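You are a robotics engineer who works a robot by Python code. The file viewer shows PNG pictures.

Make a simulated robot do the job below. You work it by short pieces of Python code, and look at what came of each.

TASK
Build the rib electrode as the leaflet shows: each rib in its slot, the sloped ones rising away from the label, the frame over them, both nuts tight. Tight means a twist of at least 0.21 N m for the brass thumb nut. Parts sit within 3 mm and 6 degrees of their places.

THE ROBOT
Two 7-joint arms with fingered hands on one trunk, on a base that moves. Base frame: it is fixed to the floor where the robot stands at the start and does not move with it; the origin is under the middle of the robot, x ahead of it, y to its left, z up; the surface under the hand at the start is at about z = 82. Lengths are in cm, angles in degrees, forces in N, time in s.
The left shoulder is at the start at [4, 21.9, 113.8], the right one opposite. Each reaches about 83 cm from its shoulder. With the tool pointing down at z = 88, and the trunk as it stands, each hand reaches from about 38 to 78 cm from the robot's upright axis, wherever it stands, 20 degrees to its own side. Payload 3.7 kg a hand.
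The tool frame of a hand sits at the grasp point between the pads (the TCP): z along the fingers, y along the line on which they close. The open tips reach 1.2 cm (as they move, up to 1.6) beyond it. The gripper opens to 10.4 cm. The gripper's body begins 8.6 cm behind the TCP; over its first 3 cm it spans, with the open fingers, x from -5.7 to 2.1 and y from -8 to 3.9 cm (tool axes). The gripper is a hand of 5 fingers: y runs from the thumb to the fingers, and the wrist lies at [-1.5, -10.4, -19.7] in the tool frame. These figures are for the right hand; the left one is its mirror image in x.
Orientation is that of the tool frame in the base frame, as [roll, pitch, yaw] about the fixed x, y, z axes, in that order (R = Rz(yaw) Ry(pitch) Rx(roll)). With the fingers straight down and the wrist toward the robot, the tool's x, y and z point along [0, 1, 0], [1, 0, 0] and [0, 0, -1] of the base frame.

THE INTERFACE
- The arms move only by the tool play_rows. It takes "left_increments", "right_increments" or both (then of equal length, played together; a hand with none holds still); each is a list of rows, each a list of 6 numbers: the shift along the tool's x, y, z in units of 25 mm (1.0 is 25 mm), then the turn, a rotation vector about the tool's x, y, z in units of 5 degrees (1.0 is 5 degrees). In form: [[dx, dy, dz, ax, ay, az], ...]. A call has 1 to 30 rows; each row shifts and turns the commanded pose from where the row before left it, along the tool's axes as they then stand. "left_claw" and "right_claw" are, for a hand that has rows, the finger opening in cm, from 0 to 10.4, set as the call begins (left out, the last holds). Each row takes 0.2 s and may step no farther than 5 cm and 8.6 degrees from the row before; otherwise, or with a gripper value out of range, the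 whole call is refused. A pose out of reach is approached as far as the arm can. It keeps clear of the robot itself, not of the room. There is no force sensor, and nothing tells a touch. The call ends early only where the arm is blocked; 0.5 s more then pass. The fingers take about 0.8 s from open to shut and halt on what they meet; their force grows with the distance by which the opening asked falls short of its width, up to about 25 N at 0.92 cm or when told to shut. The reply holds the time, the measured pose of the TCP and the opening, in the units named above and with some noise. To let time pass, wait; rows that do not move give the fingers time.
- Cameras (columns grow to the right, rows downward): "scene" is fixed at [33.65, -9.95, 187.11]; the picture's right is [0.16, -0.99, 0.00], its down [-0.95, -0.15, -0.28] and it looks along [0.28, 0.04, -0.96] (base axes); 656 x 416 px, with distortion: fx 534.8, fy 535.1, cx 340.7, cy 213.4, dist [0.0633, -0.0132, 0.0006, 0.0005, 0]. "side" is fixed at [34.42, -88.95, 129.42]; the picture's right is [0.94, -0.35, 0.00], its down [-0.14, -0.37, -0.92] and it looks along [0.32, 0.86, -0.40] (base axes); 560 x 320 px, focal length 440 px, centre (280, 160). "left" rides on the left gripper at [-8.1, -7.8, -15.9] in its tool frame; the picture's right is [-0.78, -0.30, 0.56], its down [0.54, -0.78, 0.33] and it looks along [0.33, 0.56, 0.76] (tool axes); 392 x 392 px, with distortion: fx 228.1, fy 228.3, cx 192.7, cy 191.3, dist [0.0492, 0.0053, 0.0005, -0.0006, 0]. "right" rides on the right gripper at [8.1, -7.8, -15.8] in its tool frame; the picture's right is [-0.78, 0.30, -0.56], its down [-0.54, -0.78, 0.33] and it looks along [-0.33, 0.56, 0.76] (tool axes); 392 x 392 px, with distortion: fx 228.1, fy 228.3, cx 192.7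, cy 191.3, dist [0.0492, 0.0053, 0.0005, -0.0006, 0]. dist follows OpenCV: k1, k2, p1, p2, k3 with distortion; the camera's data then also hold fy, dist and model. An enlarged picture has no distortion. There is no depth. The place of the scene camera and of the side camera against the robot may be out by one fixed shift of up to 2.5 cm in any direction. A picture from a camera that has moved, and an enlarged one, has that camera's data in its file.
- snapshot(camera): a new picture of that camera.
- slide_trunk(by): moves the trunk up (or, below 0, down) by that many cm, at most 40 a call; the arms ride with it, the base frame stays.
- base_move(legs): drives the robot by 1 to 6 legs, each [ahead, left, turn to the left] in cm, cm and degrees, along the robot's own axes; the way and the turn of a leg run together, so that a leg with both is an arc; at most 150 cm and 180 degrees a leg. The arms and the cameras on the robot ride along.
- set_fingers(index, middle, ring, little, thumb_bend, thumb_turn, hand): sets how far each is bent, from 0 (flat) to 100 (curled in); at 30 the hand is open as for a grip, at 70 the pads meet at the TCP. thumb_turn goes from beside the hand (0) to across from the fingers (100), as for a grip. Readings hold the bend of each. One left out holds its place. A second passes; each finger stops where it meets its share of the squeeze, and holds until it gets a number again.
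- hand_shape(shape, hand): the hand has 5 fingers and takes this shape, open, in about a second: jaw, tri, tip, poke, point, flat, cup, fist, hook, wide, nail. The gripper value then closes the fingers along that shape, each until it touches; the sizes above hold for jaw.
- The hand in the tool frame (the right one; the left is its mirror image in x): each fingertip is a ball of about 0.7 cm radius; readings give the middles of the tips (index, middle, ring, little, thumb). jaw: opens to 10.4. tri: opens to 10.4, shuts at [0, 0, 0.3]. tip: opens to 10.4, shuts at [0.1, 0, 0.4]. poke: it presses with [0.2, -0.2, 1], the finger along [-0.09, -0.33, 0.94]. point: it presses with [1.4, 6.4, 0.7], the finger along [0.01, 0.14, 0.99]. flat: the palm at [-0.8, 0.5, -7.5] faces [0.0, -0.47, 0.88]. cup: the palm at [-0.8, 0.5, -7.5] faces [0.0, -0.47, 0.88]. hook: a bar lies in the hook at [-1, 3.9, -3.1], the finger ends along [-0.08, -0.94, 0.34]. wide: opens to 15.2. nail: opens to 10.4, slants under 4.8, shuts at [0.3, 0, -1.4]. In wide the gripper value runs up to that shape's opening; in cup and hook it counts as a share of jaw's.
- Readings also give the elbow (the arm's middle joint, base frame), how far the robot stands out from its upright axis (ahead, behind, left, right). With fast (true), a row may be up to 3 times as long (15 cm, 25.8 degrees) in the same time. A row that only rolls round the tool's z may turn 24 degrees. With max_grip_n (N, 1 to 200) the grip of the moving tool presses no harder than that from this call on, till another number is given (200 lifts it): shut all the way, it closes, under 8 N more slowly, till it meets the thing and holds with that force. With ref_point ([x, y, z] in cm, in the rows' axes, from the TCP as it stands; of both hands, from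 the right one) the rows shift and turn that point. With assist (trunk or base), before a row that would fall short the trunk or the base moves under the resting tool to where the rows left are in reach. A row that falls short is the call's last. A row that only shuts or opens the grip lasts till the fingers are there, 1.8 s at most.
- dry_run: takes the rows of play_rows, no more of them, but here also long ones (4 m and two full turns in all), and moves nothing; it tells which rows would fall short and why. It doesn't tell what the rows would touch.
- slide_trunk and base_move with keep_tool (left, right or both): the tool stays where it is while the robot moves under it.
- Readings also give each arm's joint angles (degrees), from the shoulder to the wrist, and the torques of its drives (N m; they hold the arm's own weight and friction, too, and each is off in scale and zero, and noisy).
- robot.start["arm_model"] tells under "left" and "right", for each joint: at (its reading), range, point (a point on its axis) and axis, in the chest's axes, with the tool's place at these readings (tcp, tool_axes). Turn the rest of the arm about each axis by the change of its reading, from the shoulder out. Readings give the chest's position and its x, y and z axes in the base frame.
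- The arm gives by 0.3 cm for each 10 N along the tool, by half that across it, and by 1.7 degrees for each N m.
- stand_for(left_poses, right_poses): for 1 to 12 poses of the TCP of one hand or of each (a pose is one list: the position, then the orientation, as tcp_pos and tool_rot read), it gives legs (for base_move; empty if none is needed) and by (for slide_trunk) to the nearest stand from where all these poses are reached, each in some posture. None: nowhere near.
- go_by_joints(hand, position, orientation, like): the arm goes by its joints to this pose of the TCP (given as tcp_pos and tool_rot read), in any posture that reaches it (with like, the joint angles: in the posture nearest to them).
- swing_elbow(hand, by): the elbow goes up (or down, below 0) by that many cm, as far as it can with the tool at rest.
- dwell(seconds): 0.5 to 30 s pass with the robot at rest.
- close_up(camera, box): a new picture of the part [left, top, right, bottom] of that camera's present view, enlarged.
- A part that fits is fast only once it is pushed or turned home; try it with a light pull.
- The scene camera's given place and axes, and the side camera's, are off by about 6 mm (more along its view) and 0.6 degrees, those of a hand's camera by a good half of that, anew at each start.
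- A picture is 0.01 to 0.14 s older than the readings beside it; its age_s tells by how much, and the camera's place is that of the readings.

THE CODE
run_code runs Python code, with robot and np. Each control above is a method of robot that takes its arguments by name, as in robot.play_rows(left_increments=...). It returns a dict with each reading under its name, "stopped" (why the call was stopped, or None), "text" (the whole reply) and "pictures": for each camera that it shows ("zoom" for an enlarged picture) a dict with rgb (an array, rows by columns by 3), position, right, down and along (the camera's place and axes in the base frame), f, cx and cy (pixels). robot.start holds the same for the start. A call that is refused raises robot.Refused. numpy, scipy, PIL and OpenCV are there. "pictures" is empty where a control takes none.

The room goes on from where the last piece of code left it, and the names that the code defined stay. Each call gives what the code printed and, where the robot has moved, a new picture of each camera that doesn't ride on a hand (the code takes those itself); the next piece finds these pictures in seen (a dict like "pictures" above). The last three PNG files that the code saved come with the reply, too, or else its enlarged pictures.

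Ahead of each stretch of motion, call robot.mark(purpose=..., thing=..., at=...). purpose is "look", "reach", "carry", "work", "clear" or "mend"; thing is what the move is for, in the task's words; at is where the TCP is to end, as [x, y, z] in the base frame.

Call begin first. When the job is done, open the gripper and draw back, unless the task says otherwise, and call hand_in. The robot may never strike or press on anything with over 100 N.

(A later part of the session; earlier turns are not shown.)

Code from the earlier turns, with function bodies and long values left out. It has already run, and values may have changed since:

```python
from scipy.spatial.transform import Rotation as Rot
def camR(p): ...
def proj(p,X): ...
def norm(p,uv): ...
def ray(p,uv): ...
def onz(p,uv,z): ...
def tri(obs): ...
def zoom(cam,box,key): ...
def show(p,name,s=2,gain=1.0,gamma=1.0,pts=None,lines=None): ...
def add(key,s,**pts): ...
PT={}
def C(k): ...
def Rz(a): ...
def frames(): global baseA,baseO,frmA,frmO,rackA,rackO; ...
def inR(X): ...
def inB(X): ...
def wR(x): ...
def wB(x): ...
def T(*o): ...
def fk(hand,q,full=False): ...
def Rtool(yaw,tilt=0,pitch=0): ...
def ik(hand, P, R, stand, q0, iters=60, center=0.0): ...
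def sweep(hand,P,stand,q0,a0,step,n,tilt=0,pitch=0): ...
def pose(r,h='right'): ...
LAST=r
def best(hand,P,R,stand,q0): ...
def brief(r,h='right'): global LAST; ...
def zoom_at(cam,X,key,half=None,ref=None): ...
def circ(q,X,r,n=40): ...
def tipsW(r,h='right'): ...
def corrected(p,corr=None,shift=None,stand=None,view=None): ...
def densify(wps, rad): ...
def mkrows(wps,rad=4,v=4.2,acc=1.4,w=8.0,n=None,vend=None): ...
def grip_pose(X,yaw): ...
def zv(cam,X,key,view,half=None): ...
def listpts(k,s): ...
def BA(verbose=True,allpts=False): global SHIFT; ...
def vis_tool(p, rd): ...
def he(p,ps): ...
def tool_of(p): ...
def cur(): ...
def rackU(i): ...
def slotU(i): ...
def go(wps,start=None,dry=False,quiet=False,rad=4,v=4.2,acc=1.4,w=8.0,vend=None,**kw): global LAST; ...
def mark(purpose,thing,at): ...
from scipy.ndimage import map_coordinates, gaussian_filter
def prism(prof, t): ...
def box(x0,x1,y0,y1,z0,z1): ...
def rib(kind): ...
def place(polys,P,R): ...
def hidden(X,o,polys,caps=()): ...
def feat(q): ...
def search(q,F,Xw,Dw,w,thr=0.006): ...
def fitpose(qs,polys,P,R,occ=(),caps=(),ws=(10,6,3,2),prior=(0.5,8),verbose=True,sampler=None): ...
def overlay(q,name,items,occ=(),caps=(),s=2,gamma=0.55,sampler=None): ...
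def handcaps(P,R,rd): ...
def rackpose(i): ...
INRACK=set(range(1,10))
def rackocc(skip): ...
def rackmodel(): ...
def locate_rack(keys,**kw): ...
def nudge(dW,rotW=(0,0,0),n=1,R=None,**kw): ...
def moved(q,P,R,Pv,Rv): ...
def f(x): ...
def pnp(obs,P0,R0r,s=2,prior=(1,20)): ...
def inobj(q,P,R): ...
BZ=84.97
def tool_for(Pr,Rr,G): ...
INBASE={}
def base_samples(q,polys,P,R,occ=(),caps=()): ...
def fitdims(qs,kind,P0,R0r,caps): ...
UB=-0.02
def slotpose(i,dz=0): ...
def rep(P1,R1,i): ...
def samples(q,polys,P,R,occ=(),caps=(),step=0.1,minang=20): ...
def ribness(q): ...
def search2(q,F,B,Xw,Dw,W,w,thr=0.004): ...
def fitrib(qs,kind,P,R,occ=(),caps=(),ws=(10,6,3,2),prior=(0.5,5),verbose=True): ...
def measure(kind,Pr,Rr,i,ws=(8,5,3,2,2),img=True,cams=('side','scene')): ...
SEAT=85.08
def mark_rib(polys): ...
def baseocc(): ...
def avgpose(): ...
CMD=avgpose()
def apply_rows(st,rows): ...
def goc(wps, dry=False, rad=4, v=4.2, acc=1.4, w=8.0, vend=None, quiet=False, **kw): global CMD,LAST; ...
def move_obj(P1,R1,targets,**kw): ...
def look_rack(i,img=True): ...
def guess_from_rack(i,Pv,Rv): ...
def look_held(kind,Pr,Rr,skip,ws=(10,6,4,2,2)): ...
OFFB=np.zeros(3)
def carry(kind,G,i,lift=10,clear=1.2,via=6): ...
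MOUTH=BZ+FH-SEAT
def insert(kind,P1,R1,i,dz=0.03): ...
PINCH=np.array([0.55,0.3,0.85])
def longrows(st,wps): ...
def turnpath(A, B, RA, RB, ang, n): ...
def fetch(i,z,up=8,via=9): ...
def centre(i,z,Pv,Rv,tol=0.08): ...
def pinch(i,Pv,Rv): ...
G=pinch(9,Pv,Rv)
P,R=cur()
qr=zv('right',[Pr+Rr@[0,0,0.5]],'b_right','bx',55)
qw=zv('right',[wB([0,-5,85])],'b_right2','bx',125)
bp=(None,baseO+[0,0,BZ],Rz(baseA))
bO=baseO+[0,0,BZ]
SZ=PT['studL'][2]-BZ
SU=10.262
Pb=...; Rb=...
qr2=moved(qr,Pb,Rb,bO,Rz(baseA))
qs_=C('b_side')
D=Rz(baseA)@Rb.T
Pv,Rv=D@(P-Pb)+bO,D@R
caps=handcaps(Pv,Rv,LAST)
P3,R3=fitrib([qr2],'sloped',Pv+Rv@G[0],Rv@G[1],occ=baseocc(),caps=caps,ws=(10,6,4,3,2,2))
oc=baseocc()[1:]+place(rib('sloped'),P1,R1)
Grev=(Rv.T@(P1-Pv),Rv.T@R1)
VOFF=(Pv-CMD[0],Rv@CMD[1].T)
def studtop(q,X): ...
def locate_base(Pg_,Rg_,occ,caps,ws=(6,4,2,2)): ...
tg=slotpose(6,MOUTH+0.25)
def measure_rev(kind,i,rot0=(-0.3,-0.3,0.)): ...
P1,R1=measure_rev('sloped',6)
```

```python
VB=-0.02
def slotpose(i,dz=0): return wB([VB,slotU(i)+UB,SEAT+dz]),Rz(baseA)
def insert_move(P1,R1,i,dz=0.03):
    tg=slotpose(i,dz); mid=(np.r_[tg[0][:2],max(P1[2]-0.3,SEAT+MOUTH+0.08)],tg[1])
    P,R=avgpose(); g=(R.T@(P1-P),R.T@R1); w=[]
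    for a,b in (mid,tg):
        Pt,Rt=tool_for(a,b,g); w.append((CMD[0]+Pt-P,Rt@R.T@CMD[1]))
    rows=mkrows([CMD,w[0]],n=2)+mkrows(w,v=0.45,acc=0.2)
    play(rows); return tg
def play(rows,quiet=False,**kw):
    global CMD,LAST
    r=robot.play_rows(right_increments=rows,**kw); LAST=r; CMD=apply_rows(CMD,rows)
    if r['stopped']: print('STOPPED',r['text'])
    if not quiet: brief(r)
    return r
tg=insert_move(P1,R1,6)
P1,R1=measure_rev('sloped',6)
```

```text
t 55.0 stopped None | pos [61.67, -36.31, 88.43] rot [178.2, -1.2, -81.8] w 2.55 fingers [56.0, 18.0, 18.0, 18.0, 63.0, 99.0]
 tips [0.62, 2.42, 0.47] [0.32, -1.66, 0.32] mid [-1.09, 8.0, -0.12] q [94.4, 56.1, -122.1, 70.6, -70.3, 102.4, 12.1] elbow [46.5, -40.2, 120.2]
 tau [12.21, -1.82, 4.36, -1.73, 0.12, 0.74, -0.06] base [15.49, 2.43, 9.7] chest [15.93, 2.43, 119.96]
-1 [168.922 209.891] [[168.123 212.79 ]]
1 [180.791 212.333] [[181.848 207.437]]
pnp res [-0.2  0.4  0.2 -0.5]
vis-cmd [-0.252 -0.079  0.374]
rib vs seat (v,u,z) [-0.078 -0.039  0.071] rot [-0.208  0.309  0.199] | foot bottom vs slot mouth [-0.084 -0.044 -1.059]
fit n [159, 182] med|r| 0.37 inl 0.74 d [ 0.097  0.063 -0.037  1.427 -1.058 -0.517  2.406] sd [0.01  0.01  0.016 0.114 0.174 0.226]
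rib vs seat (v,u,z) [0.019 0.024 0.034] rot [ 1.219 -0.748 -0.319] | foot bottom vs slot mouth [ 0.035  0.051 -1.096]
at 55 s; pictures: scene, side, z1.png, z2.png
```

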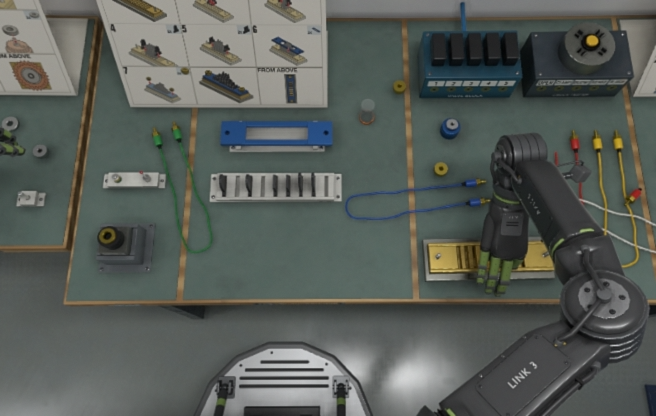

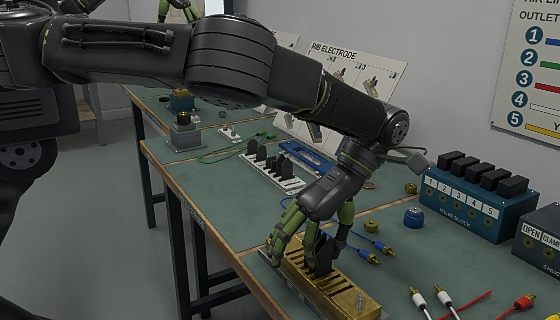

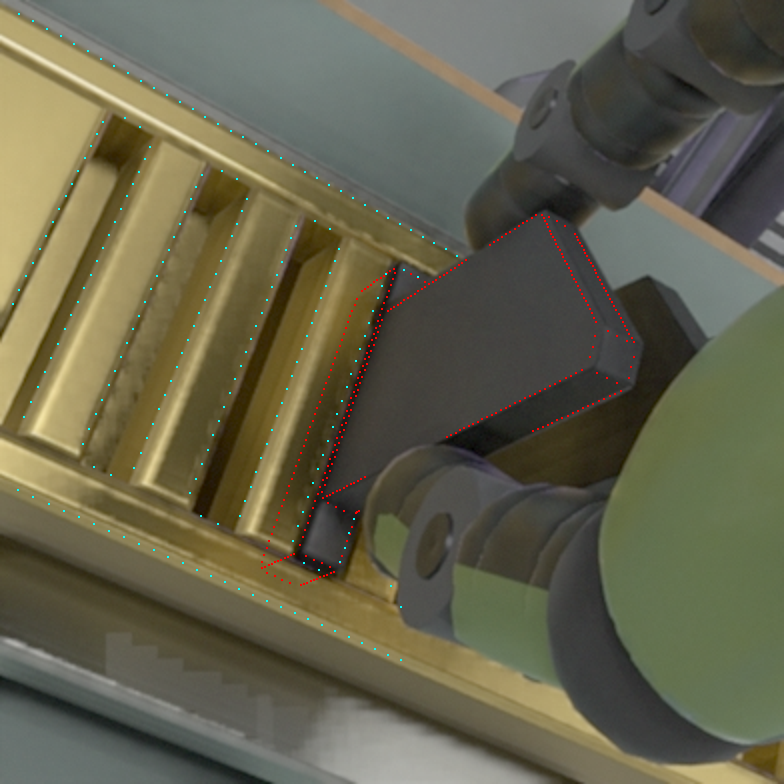

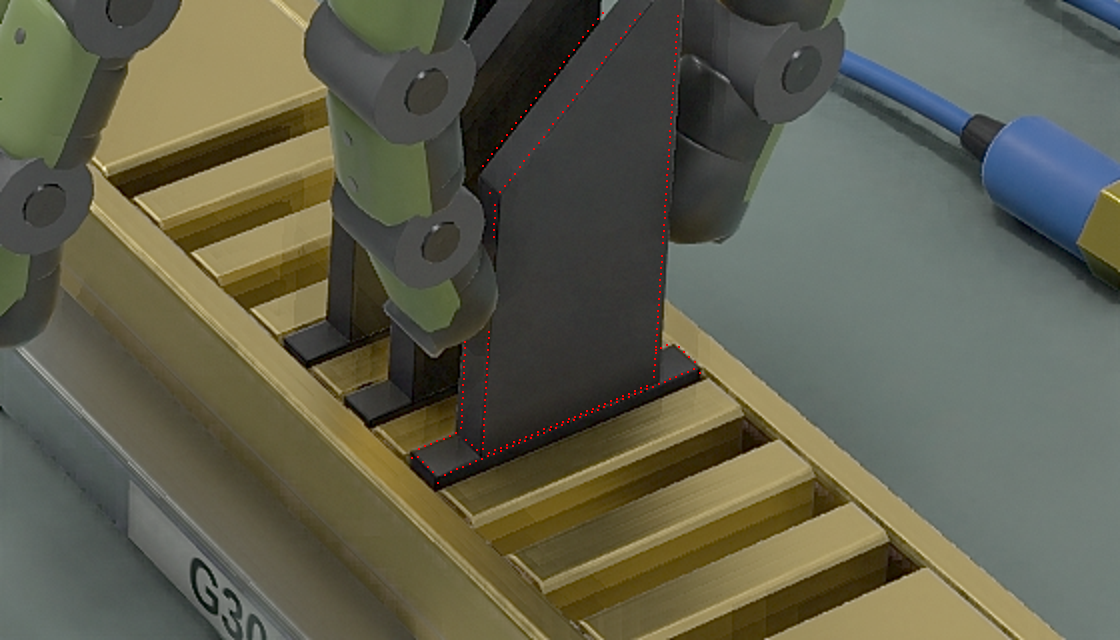

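```python
mark('clear','sloped rib',CMD[0]+[0,0,8])
r=robot.set_fingers(index=50,thumb_bend=56,thumb_turn=97,hand='right'); brief(r)
q=zv('side',[wB([0,0,88])],'tmp','',60); show(q,'z3.png',gamma=0.6)
INBASE[6]=('sloped',)+slotpose(6)
Pg,Rg=grip_pose(wR([0,rackU(8),85.85]),rackA); OFFR=np.array([-0.25,0.09,0.1]); Pc=Pg-OFFR
A=CMD[0]+[0,0,7.5]; B=Pc+[0,0,9]
wps=[(A,CMD[1])]+turnpath(A,B,CMD[1],Rg,179,4)+[(Pc,Rg)]
print(len(mkrows([CMD]+wps,rad=3,acc=1.4,vend=0.9,w=8.4)))
print(robot.dry_run(right_increments=longrows(CMD,[(A,CMD[1])]+turnpath(A,B,CMD[1],Rg,179,20)+[(Pc,Rg)]))['text'])
```

```text
t 56.2 stopped None | pos [61.66, -36.3, 88.45] rot [178.1, -1.2, -81.8] w 4.46 fingers [50.0, 18.0, 18.0, 18.0, 54.0, 97.0]
 tips [0.61, 3.33, 0.45] [0.42, -2.76, 0.3] mid [-1.09, 8.0, -0.12] q [94.4, 56.1, -122.1, 70.6, -70.3, 102.5, 12.1] elbow [46.5, -40.2, 120.2]
 tau [12.21, -1.68, 4.47, -1.66, 0.15, 0.7, -0.03] base [15.49, 2.43, 9.7] chest [15.92, 2.43, 119.96]
29
every row is in reach
right fingertips at the last pose, as now bent (base frame): [[73.0, 1.5, 86.0], [77.8, 0.4, 86.5], [77.8, -1.4, 87.0], [76.9, -3.3, 88.9], [67.0, 0.5, 86.1]]
at 56 s; pictures: scene, side, z3.png
```

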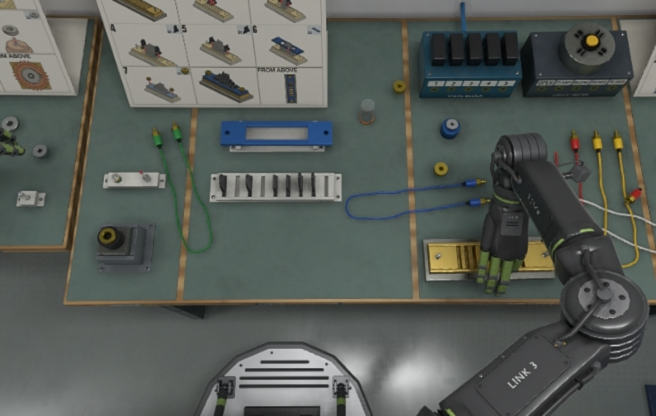

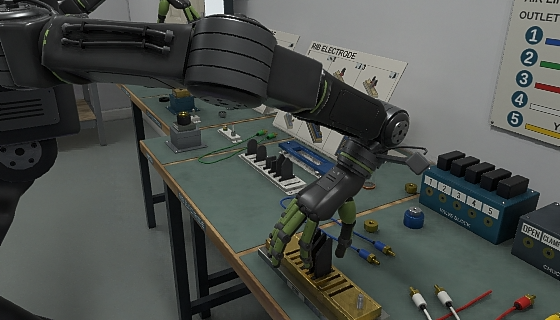

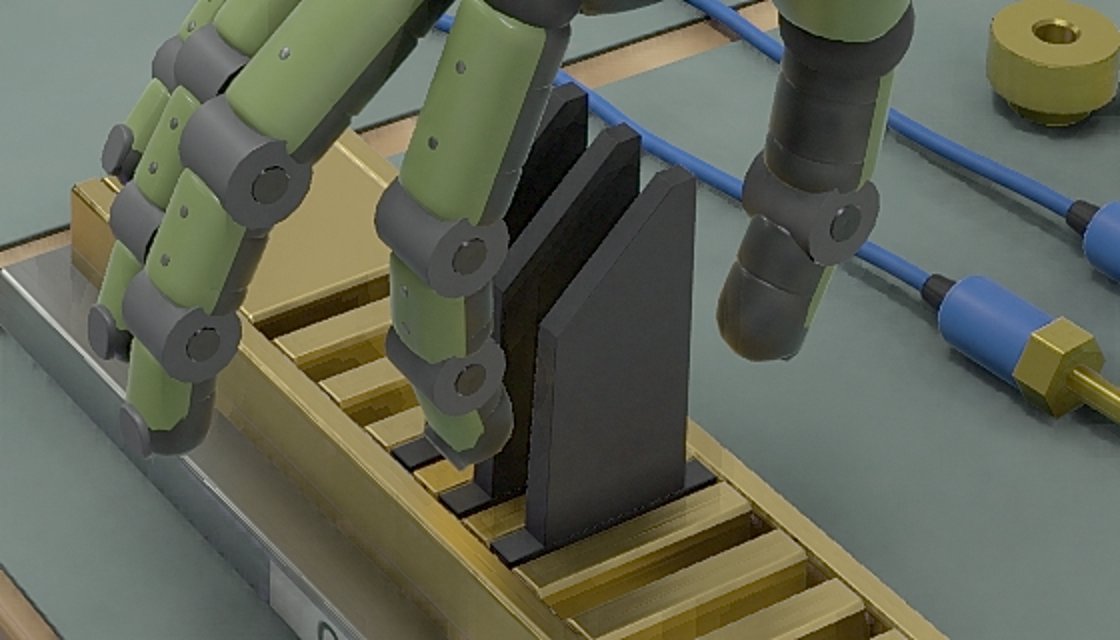

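```python
mark('reach','pointed rib',Pg)
r=goc(wps,rad=2.5,acc=1.4,vend=0.9,w=8.4)
Pv,Rv=look_rack(8)
```

```text
t 62.4 stopped None | pos [69.93, 0.57, 86.43] rot [-179.6, 0.3, 97.6] w 4.55 fingers [50.0, 18.0, 18.0, 18.0, 58.0, 97.0]
 tips [0.61, 3.33, 0.45] [0.42, -2.78, 0.27] mid [-1.09, 8.0, -0.12] q [95.3, 28.3, -122.7, 101.5, -134.8, 57.1, -82.1] elbow [54.07, -27.17, 121.59]
 tau [14.71, -1.13, 5.69, -0.88, -0.71, 0.02, 0.01] base [15.49, 2.43, 9.7] chest [15.94, 2.59, 119.6]
29 rows; cam-cmd [-0.033  0.235 -0.123] read-cmd [ 0.129  0.027 -0.17 ] [-0.349  0.358  0.259]
fit n [602, 933] med|r| 0.4 inl 0.85 d [ 0.093  0.173 -0.115  0.172  1.404 -0.173] sd [0.012 0.005 0.016 0.095 0.192 0.094]
vis-cmd [-0.109  0.051  0.013] [-0.266 -1.193  0.474] pinch in rack [ 0.144 -0.067 85.765]
at 62 s; pictures: scene, side, z1.png
```

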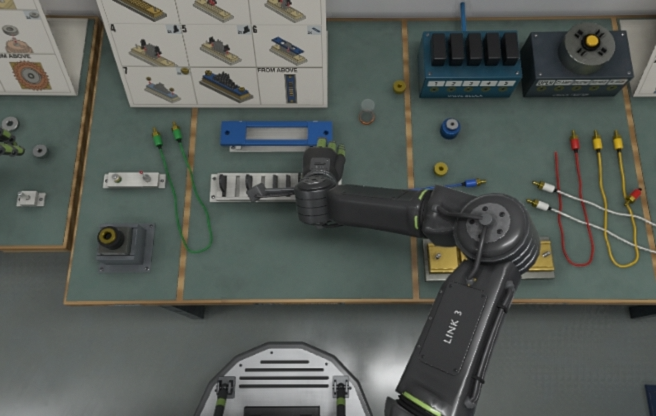

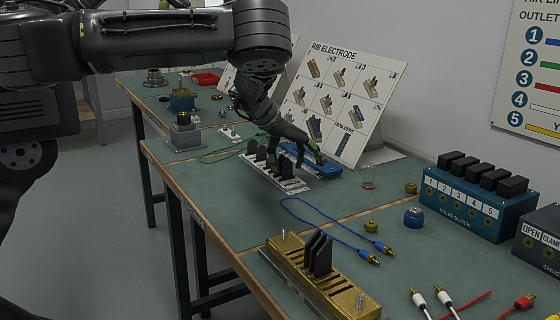

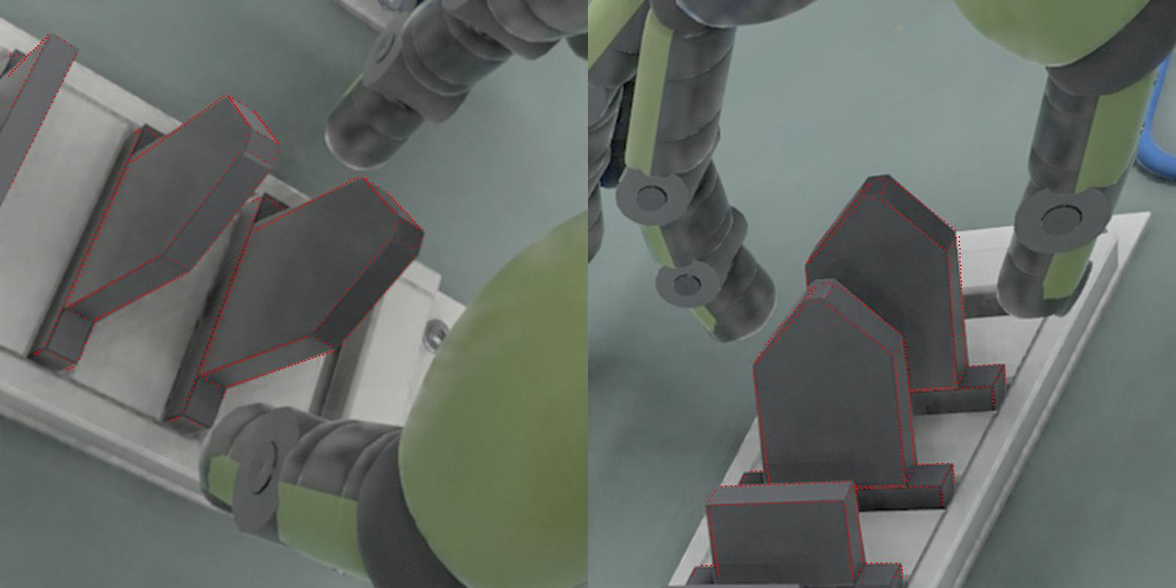

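```python
def look_rack(i,img=True):
    P,R=cur(); X=wR([0,rackU(i),85])
    zv('right',[X],'g_r','gx',55); zv('right',[X],'g_r2','gx',120)
    caps=handcaps(P,R,LAST)+[(P+R@[0,-4.6,-5.5],P+R@[-1,-4,-9],2.6)]; O=rackO+[0,0,85]
    occ=place([box(-2.9,2.9,-12,12,81,82.95)],rackO,Rz(rackA))
    Pf,Rf=fitpose([C('g_r'),C('g_r2')],rackmodel(),O,Rz(rackA),occ=occ,caps=caps,prior=((0.2,0.2,0.06),0.05),ws=(12,8,4,2,2))
    D=Rz(rackA)@Rf.T; Pv,Rv=D@(P-Pf)+O,D@R
    print('vis-cmd',Pv-CMD[0],Rot.from_matrix(Rv@CMD[1].T).as_rotvec(degrees=True),'pinch in rack',inR(Pv+Rv@PINCH)-[0,rackU(i),0])
    overlay(C('g_r'),'z1.png',[(rackmodel(),Pf,Rf)],caps=caps,occ=occ)
    return Pv,Rv
Pv,Rv=look_rack(8)
if abs((inR(Pv+Rv@PINCH))[1]-rackU(8))<0.1:
    G=pinch(8,Pv,Rv)
    Pt,Rt=tool_for(*slotpose(3,MOUTH+1.0),G)
    print(robot.dry_run(right_increments=mkrows([CMD,(CMD[0]+[0,0,10],CMD[1]),(Pt+[0,0,6],Rt),(Pt,Rt)],rad=3))['text'])
```

```text
fit n [602, 933] med|r| 0.4 inl 0.86 d [ 0.092  0.173 -0.116  0.156  1.363 -0.155] sd [0.012 0.005 0.016 0.096 0.196 0.095]
vis-cmd [-0.11   0.05   0.011] [-0.257 -1.15   0.456] pinch in rack [ 0.143 -0.067 85.763]
t 63.7 stopped None | pos [69.92, 0.56, 86.45] rot [-179.6, 0.3, 97.6] w 2.84 fingers [56.0, 18.0, 18.0, 18.0, 62.0, 98.0]
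 tips [0.75, 2.53, 0.52] [0.34, -1.78, 0.34] mid [-1.09, 8.0, -0.12] q [95.4, 28.4, -122.7, 101.5, -134.8, 57.1, -82.0] elbow [54.07, -27.17, 121.59]
 tau [14.93, -0.82, 5.73, -1.24, -0.66, 0.03, -0.03] base [15.49, 2.43, 9.7] chest [15.93, 2.59, 119.6]
fit n [217] med|r| 0.22 inl 0.87 d [ 0.091  0.031 -0.008  0.391 -0.511  0.639] sd [0.029 0.027 0.068 0.194 0.297 0.243]
in hand [0.662 0.2   3.1  ] rot vs rack [0.558 0.845 0.444] tips in rib [2.305 0.017 2.603] [-2.021 -0.189  2.743]
every row is in reach
right fingertips at the last pose, as now bent (base frame): [[62.4, -32.0, 89.8], [68.3, -32.9, 90.5], [68.2, -34.7, 91.0], [67.4, -36.6, 92.9], [58.3, -33.0, 90.0]]
at 64 s; pictures: scene, side, z1.png, z2.png
```

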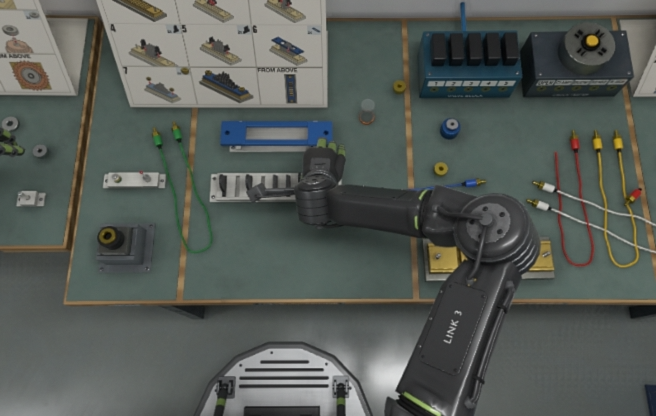

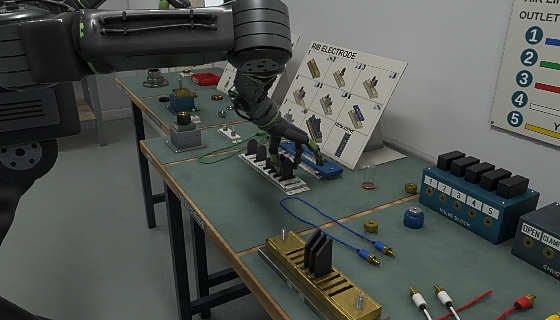

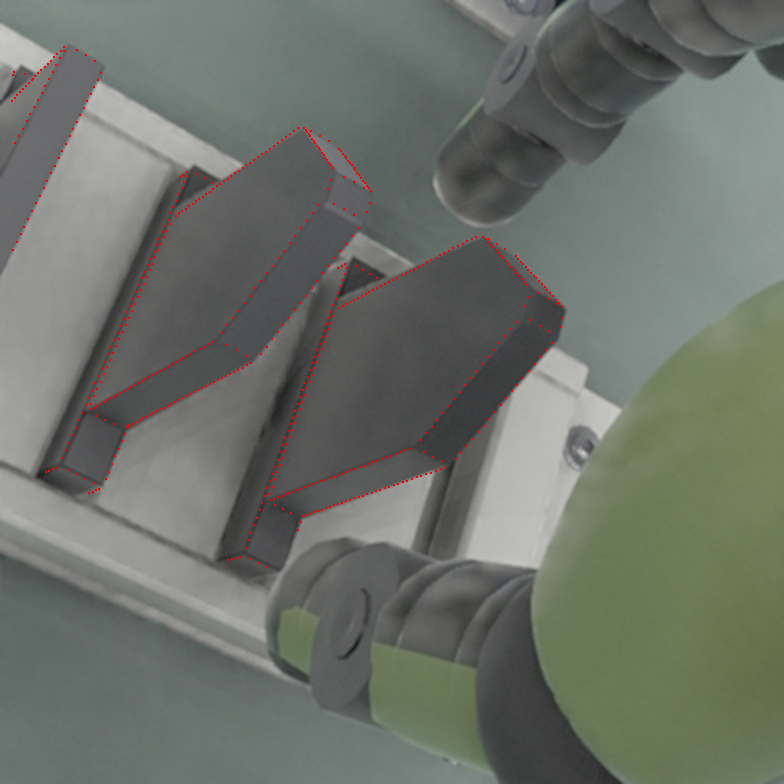

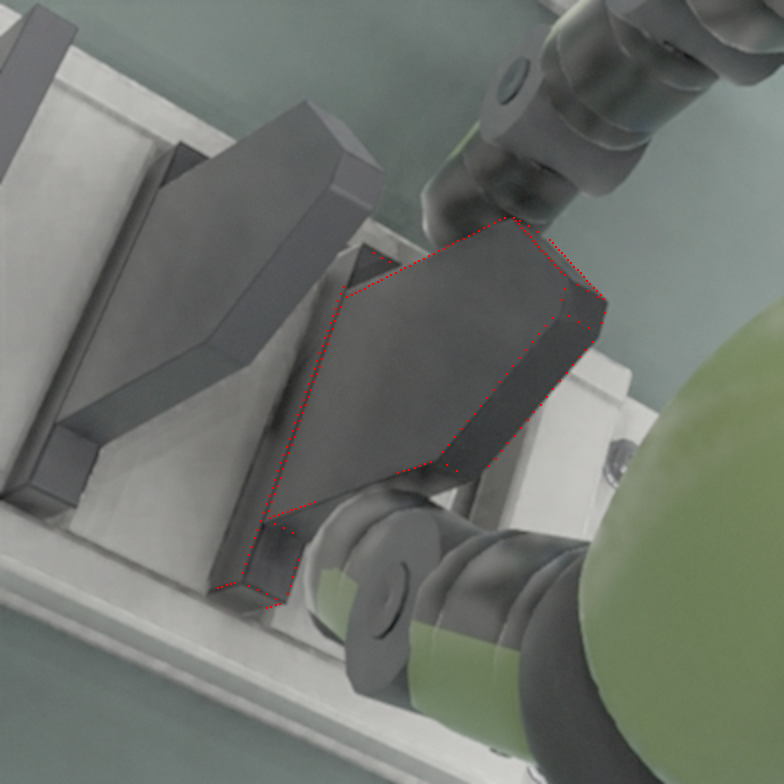

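```python
X=wR([0,rackU(8),86])
a=zv('left',[X],'tmp','g1l',33); show(a,'z1.png',gamma=0.5)
b=zv('side',[X],'tmp','',30); show(b,'z2.png',gamma=0.5)
```

```text
at 64 s; pictures: z1.png, z2.png
```

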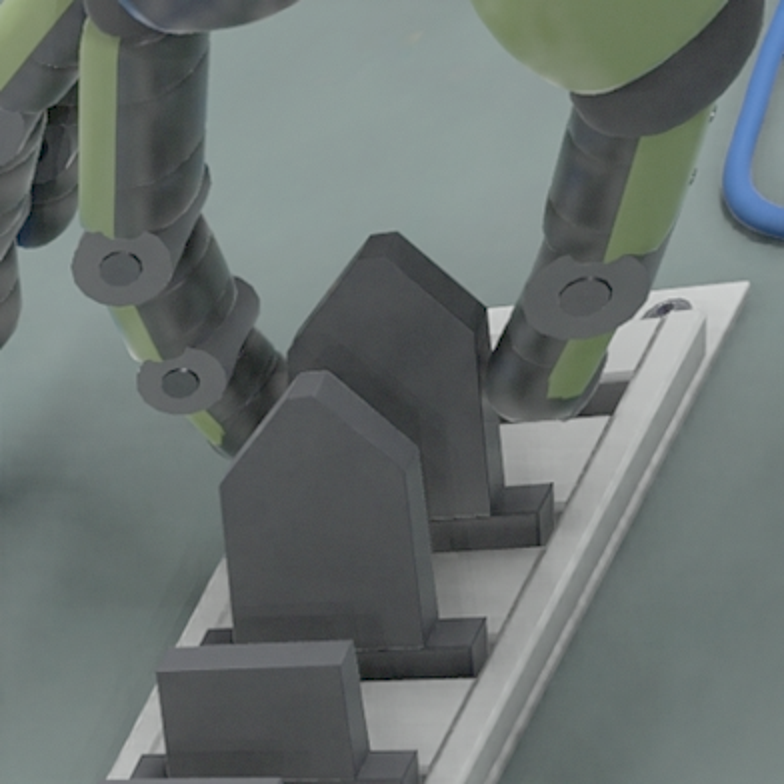

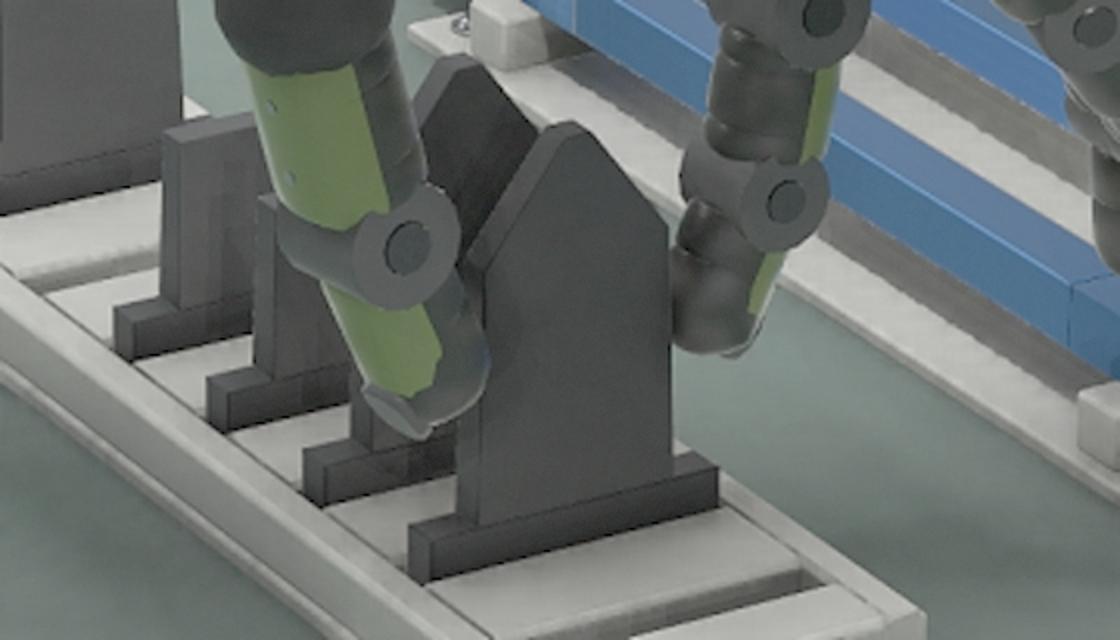

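```python
INRACK.discard(8)
def carry(kind,G,i,lift=9,clear=0.9,via=6,side=0.0):
    tg=slotpose(i,MOUTH+clear); tg=(tg[0]+Rz(baseA)@[0,side,0],tg[1])
    Pt,Rt=tool_for(*tg,G); Pt=Pt-OFFB
    mark('carry',kind+' rib',tool_for(*slotpose(i),G)[0])
    r=goc([(CMD[0]+[0,0,lift],CMD[1]),(Pt+[0,0,via],Rt),(Pt,Rt)],rad=3,acc=1.0,vend=0.8)
    return tg
G=(np.array([0.6,0.2,3.1]),G[1])
tg=carry('pointed',G,3,lift=10,side=0.05)
P1,R1=measure('pointed',*tg,3,ws=(16,12,8,5,3,2,2))
```

```text
t 68.0 stopped None | pos [60.24, -32.93, 90.23] rot [179.8, 0.9, 98.5] w 2.56 fingers [57.0, 18.0, 18.0, 18.0, 63.0, 99.0]
 tips [0.59, 2.25, 0.7] [0.34, -1.78, 0.34] mid [-1.09, 8.0, -0.12] q [108.0, 99.8, -126.7, 122.1, -126.5, 44.1, -141.8] elbow [25.55, -50.06, 117.67]
 tau [4.65, -4.82, 6.14, 0.8, -0.41, -0.68, 0.0] base [15.49, 2.43, 9.7] chest [15.93, 2.4, 119.86]
16 rows; cam-cmd [0.217 0.04  0.059] read-cmd [ 0.249 -0.118  0.014] [-0.142  0.397  0.055]
fit n [101, 208] med|r| 0.31 inl 0.82 d [-0.138 -0.097  0.111 -1.526  2.391  0.641 -0.365] sd [0.009 0.008 0.014 0.145 0.202 0.203]
rib vs seat (v,u,z) [-0.158 -0.047  2.141] rot [-1.526  2.391  0.641] | foot bottom vs slot mouth [-0.21  -0.08   1.012]
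at 68 s; pictures: scene, side, z1.png
```

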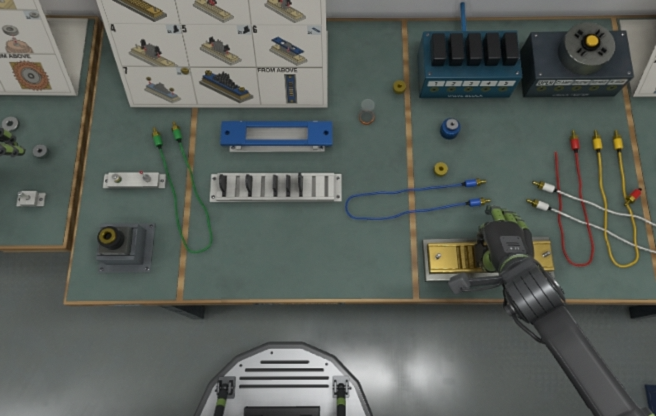

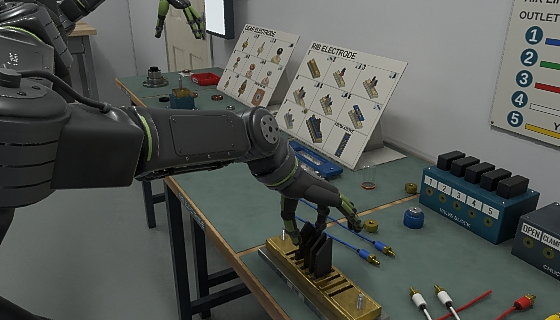

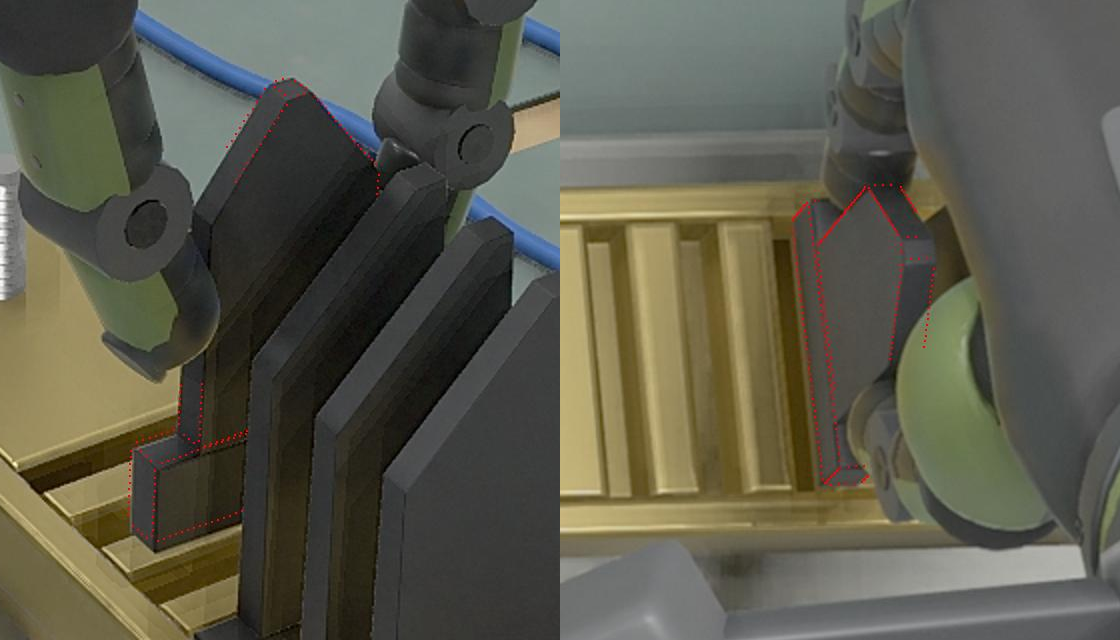

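```python
tg=slotpose(3,MOUTH+0.25)
r=move_obj(P1,R1,[tg],v=0.5,acc=0.3,w=3)
P1,R1=measure('pointed',*tg,3)
P,R=cur(); caps=handcaps(P,R,LAST)+[(P+R@[-2,0,-8],P+R@[-2,-8,-16],4.0)]
P3,R3=fitrib([C('b_side'),C('b_scene')],'pointed',P1,R1,occ=baseocc()+place([box(-3,3,-0.3,0.3,3.3,6)],P1,R1),caps=caps,ws=(4,3,2,2)); rep(P3,R3,3)
```

```text
t 68.9 stopped None | pos [60.3, -33.03, 89.46] rot [177.2, -0.8, 98.3] w 2.56 fingers [57.0, 18.0, 18.0, 18.0, 63.0, 99.0]
 tips [0.59, 2.25, 0.7] [0.34, -1.78, 0.34] mid [-1.09, 8.0, -0.12] q [107.3, 101.2, -128.4, 121.9, -129.4, 39.3, -139.9] elbow [24.83, -49.92, 117.45]
 tau [3.73, -4.08, 5.88, 1.14, -0.4, -0.84, 0.02] base [15.49, 2.43, 9.7] chest [15.93, 2.39, 119.86]
3 rows; cam-cmd [ 0.199 -0.051  0.179] read-cmd [ 0.297 -0.186  0.019] [-0.048  0.116  0.504]
fit n [84, 217] med|r| 0.35 inl 0.79 d [ 0.04  -0.001  0.086 -0.372 -0.786  0.352 -0.252] sd [0.009 0.01  0.017 0.178 0.189 0.266]
rib vs seat (v,u,z) [ 0.02  -0.001  1.466] rot [-0.372 -0.786  0.352] | foot bottom vs slot mouth [ 0.037 -0.009  0.336]
Traceback (most recent call last):
  File "code73", line 5, in <module>
    P3,R3=fitrib([C('b_side'),C('b_scene')],'pointed',P1,R1,occ=baseocc()+place([box(-3,3,-0.3,0.3,3.3,6)],P1,R1),caps=caps,ws=(4,3,2,2)); rep(P3,R3,3)
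                                                                                 ~~~^^^^^^^^^^^^^^^^^^^^^
  File "code36", line 13, in box
    b=prism([(x0,z0),(x1,z0),(x1,z1),(x0,z1)],(y1-y0)/2); c=(y0+y1)/2; b['V']=b['V']+[0,c,0]; b['N'][:,3]+=b['N'][:,1]*c; return b
  File "code36", line 7, in prism
    (x0,z0),(x1,z1)=prof[i],prof[(i+1)%n]; m=np.array([z1-z0,0,-(x1-x0)]); m/=np.linalg.norm(m); N.append(np.r_[m,m@V[i]])
                                                                           ^^^^^^^^^^^^^^^^^^^^
numpy._core._exceptions._UFuncOutputCastingError: Cannot cast ufunc 'divide' output from dtype('float64') to dtype('int64') with casting rule 'same_kind'
at 69 s; pictures: scene, side, z1.png
```

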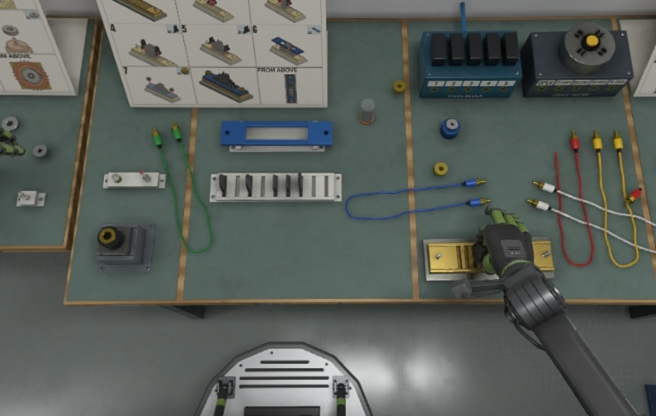

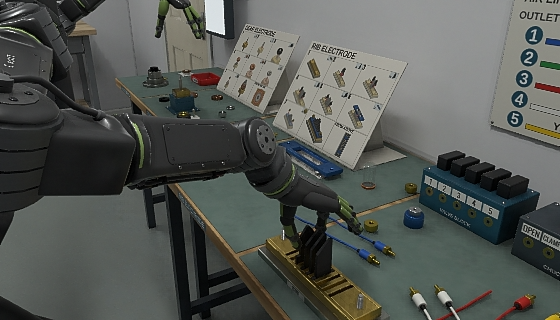

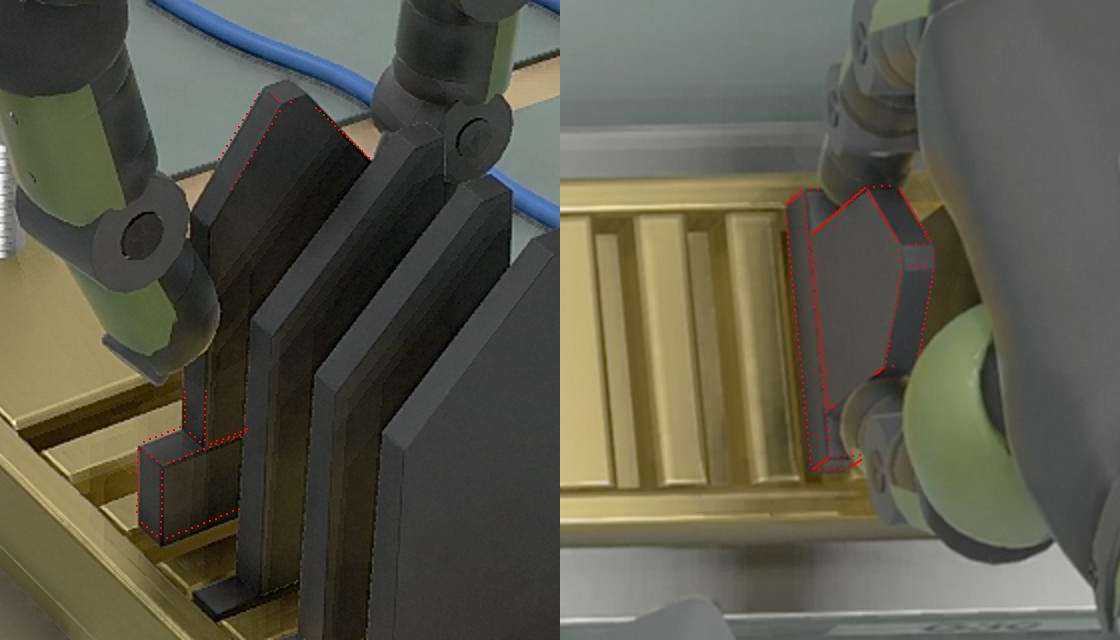

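```python
tg=insert_move(P1,R1,3,dz=0.0)
P1,R1=measure('pointed',*tg,3)
```

```text
t 70.5 stopped None | pos [60.2, -32.84, 88.05] rot [178.3, -1.0, 97.9] w 2.57 fingers [56.0, 18.0, 18.0, 18.0, 63.0, 99.0]
 tips [0.59, 2.25, 0.7] [0.27, -1.78, 0.2] mid [-1.09, 8.0, -0.12] q [100.9, 98.9, -125.6, 120.8, -132.0, 36.9, -135.4] elbow [25.88, -50.23, 118.05]
 tau [3.87, -3.26, 5.44, 1.05, -0.3, -0.5, 0.01] base [15.49, 2.43, 9.7] chest [15.9, 2.31, 119.81]
fit n [42, 78] med|r| 0.18 inl 0.96 d [-0.039  0.097 -0.038 -0.384 -0.502 -0.197 -0.085] sd [0.02  0.021 0.021 0.331 0.44  0.588]
rib vs seat (v,u,z) [-0.059  0.097 -0.038] rot [-0.384 -0.502 -0.197] | foot bottom vs slot mouth [-0.048  0.089 -1.167]
at 71 s; pictures: scene, side, z1.png
```

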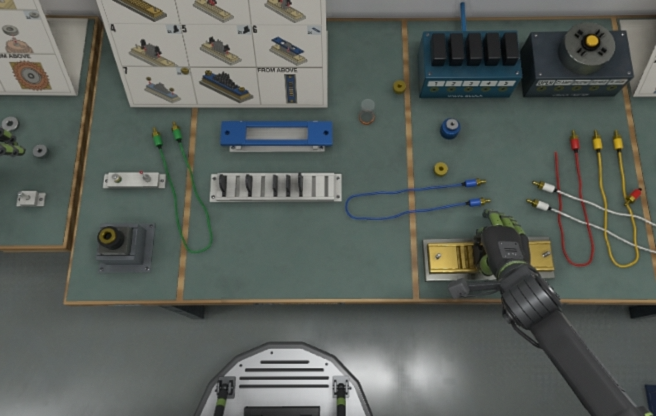

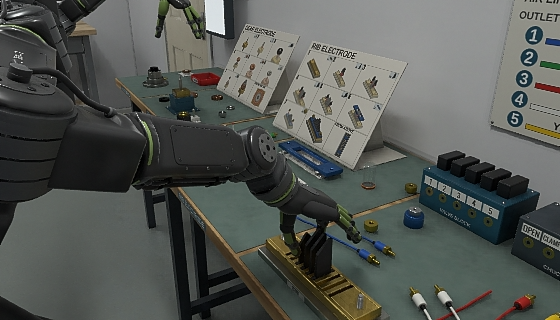

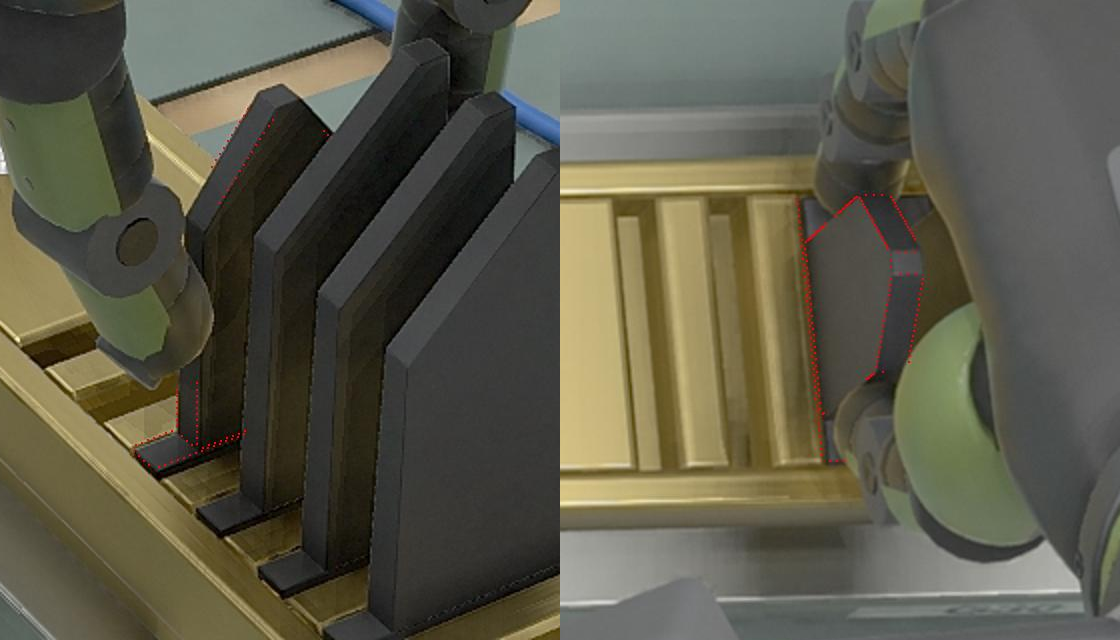

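```python
def release(kind,i):
    mark('clear',kind+' rib',CMD[0]+[0,0,8])
    r=robot.set_fingers(index=50,thumb_bend=56,thumb_turn=97,hand='right'); brief(r)
    INBASE[i]=(kind,)+slotpose(i)
UB=0.0
release('pointed',3)
OFFR=np.array([-0.15,0.06,0.02])
Pv,Rv=fetch(7,85.85,up=7.5)
```

```text
t 71.8 stopped None | pos [60.16, -32.83, 88.04] rot [178.3, -1.0, 97.8] w 4.51 fingers [51.0, 18.0, 18.0, 18.0, 58.0, 97.0]
 tips [0.52, 3.23, 0.39] [0.37, -2.82, 0.28] mid [-1.09, 8.0, -0.12] q [100.9, 98.9, -125.7, 120.8, -132.1, 36.9, -135.4] elbow [25.94, -50.19, 118.05]
 tau [4.53, -2.8, 6.06, 0.73, -0.33, -0.68, -0.03] base [15.49, 2.43, 9.7] chest [15.89, 2.31, 119.81]
t 76.2 stopped None | pos [68.99, 3.16, 86.47] rot [-179.8, 0.0, 97.4] w 4.57 fingers [50.0, 18.0, 18.0, 18.0, 51.0, 97.0]
 tips [0.62, 3.3, 0.33] [0.37, -2.82, 0.28] mid [-1.09, 8.0, -0.12] q [86.5, 28.3, -110.3, 100.6, -137.4, 65.3, -87.4] elbow [53.92, -26.86, 117.25]
 tau [14.83, -0.41, 6.05, -0.12, -0.75, -0.02, 0.01] base [15.49, 2.43, 9.7] chest [16.18, 2.49, 119.39]
16 rows; cam-cmd [-0.294  0.115 -0.161] read-cmd [-0.268  0.035 -0.21 ] [-0.026  0.198  0.06 ]
fit n [545, 805] med|r| 0.35 inl 0.84 d [ 0.045  0.171 -0.058 -0.252 -0.002  0.007] sd [0.007 0.004 0.015 0.088 0.048 0.046]
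vis-cmd [-0.309 -0.068 -0.128] [0.088 0.378 0.195] pinch in rack [-0.186 -0.096 85.701]
at 76 s; pictures: scene, side, z1.png
```

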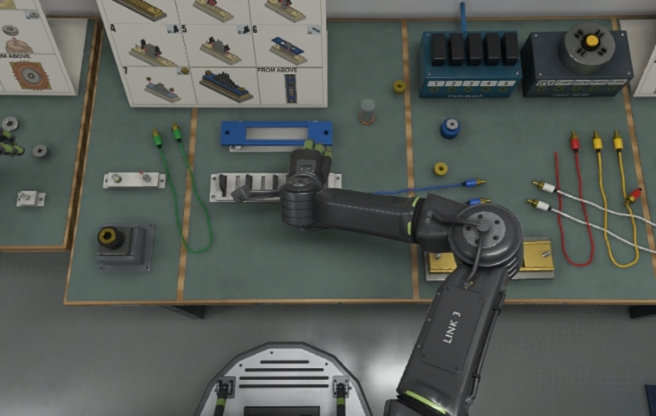

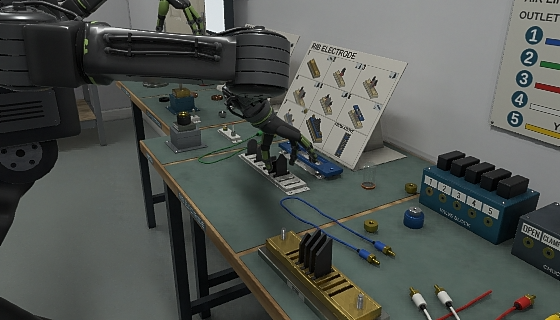

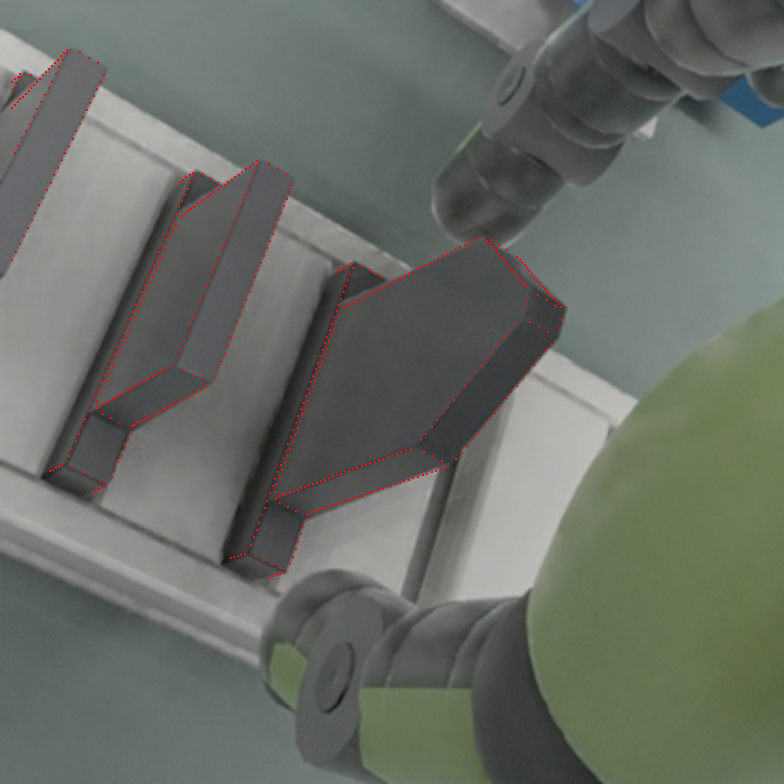

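```python
Pv,Rv=centre(7,85.85,Pv,Rv)
if abs((inR(Pv+Rv@PINCH))[1]-rackU(7))<0.09: G=pinch(7,Pv,Rv)
```

```text
1 rows; cam-cmd [-0.28  -0.022 -0.141] read-cmd [-0.115 -0.131 -0.199] [-0.026  0.198  0.06 ]
fit n [559, 812] med|r| 0.33 inl 0.85 d [ 0.019  0.044 -0.073 -0.095  0.003  0.001] sd [0.008 0.005 0.016 0.088 0.049 0.043]
vis-cmd [-0.291 -0.072 -0.078] [0.102 0.284 0.154] pinch in rack [ 0.019 -0.007 85.901]
t 78.2 stopped None | pos [69.3, 3.1, 86.61] rot [-179.8, 0.0, 97.4] w 2.76 fingers [55.0, 18.0, 18.0, 18.0, 63.0, 98.0]
 tips [0.74, 2.38, 0.54] [0.36, -1.73, 0.25] mid [-1.09, 8.0, -0.12] q [86.7, 28.1, -110.2, 100.2, -136.9, 65.2, -87.7] elbow [53.97, -27.04, 117.12]
 tau [14.75, -0.64, 6.25, -0.45, -0.72, -0.06, -0.02] base [15.49, 2.43, 9.7] chest [16.18, 2.49, 119.39]
fit n [213] med|r| 0.29 inl 0.81 d [ 0.086  0.021 -0.054  0.872  1.337  0.018] sd [0.033 0.031 0.077 0.211 0.32  0.244]
in hand [0.575 0.377 3.285] rot vs rack [0.766 1.355 0.011] tips in rib [1.956 0.117 2.78 ] [-2.171 -0.09   2.996]
at 78 s; pictures: scene, side, z1.png, z2.png
```

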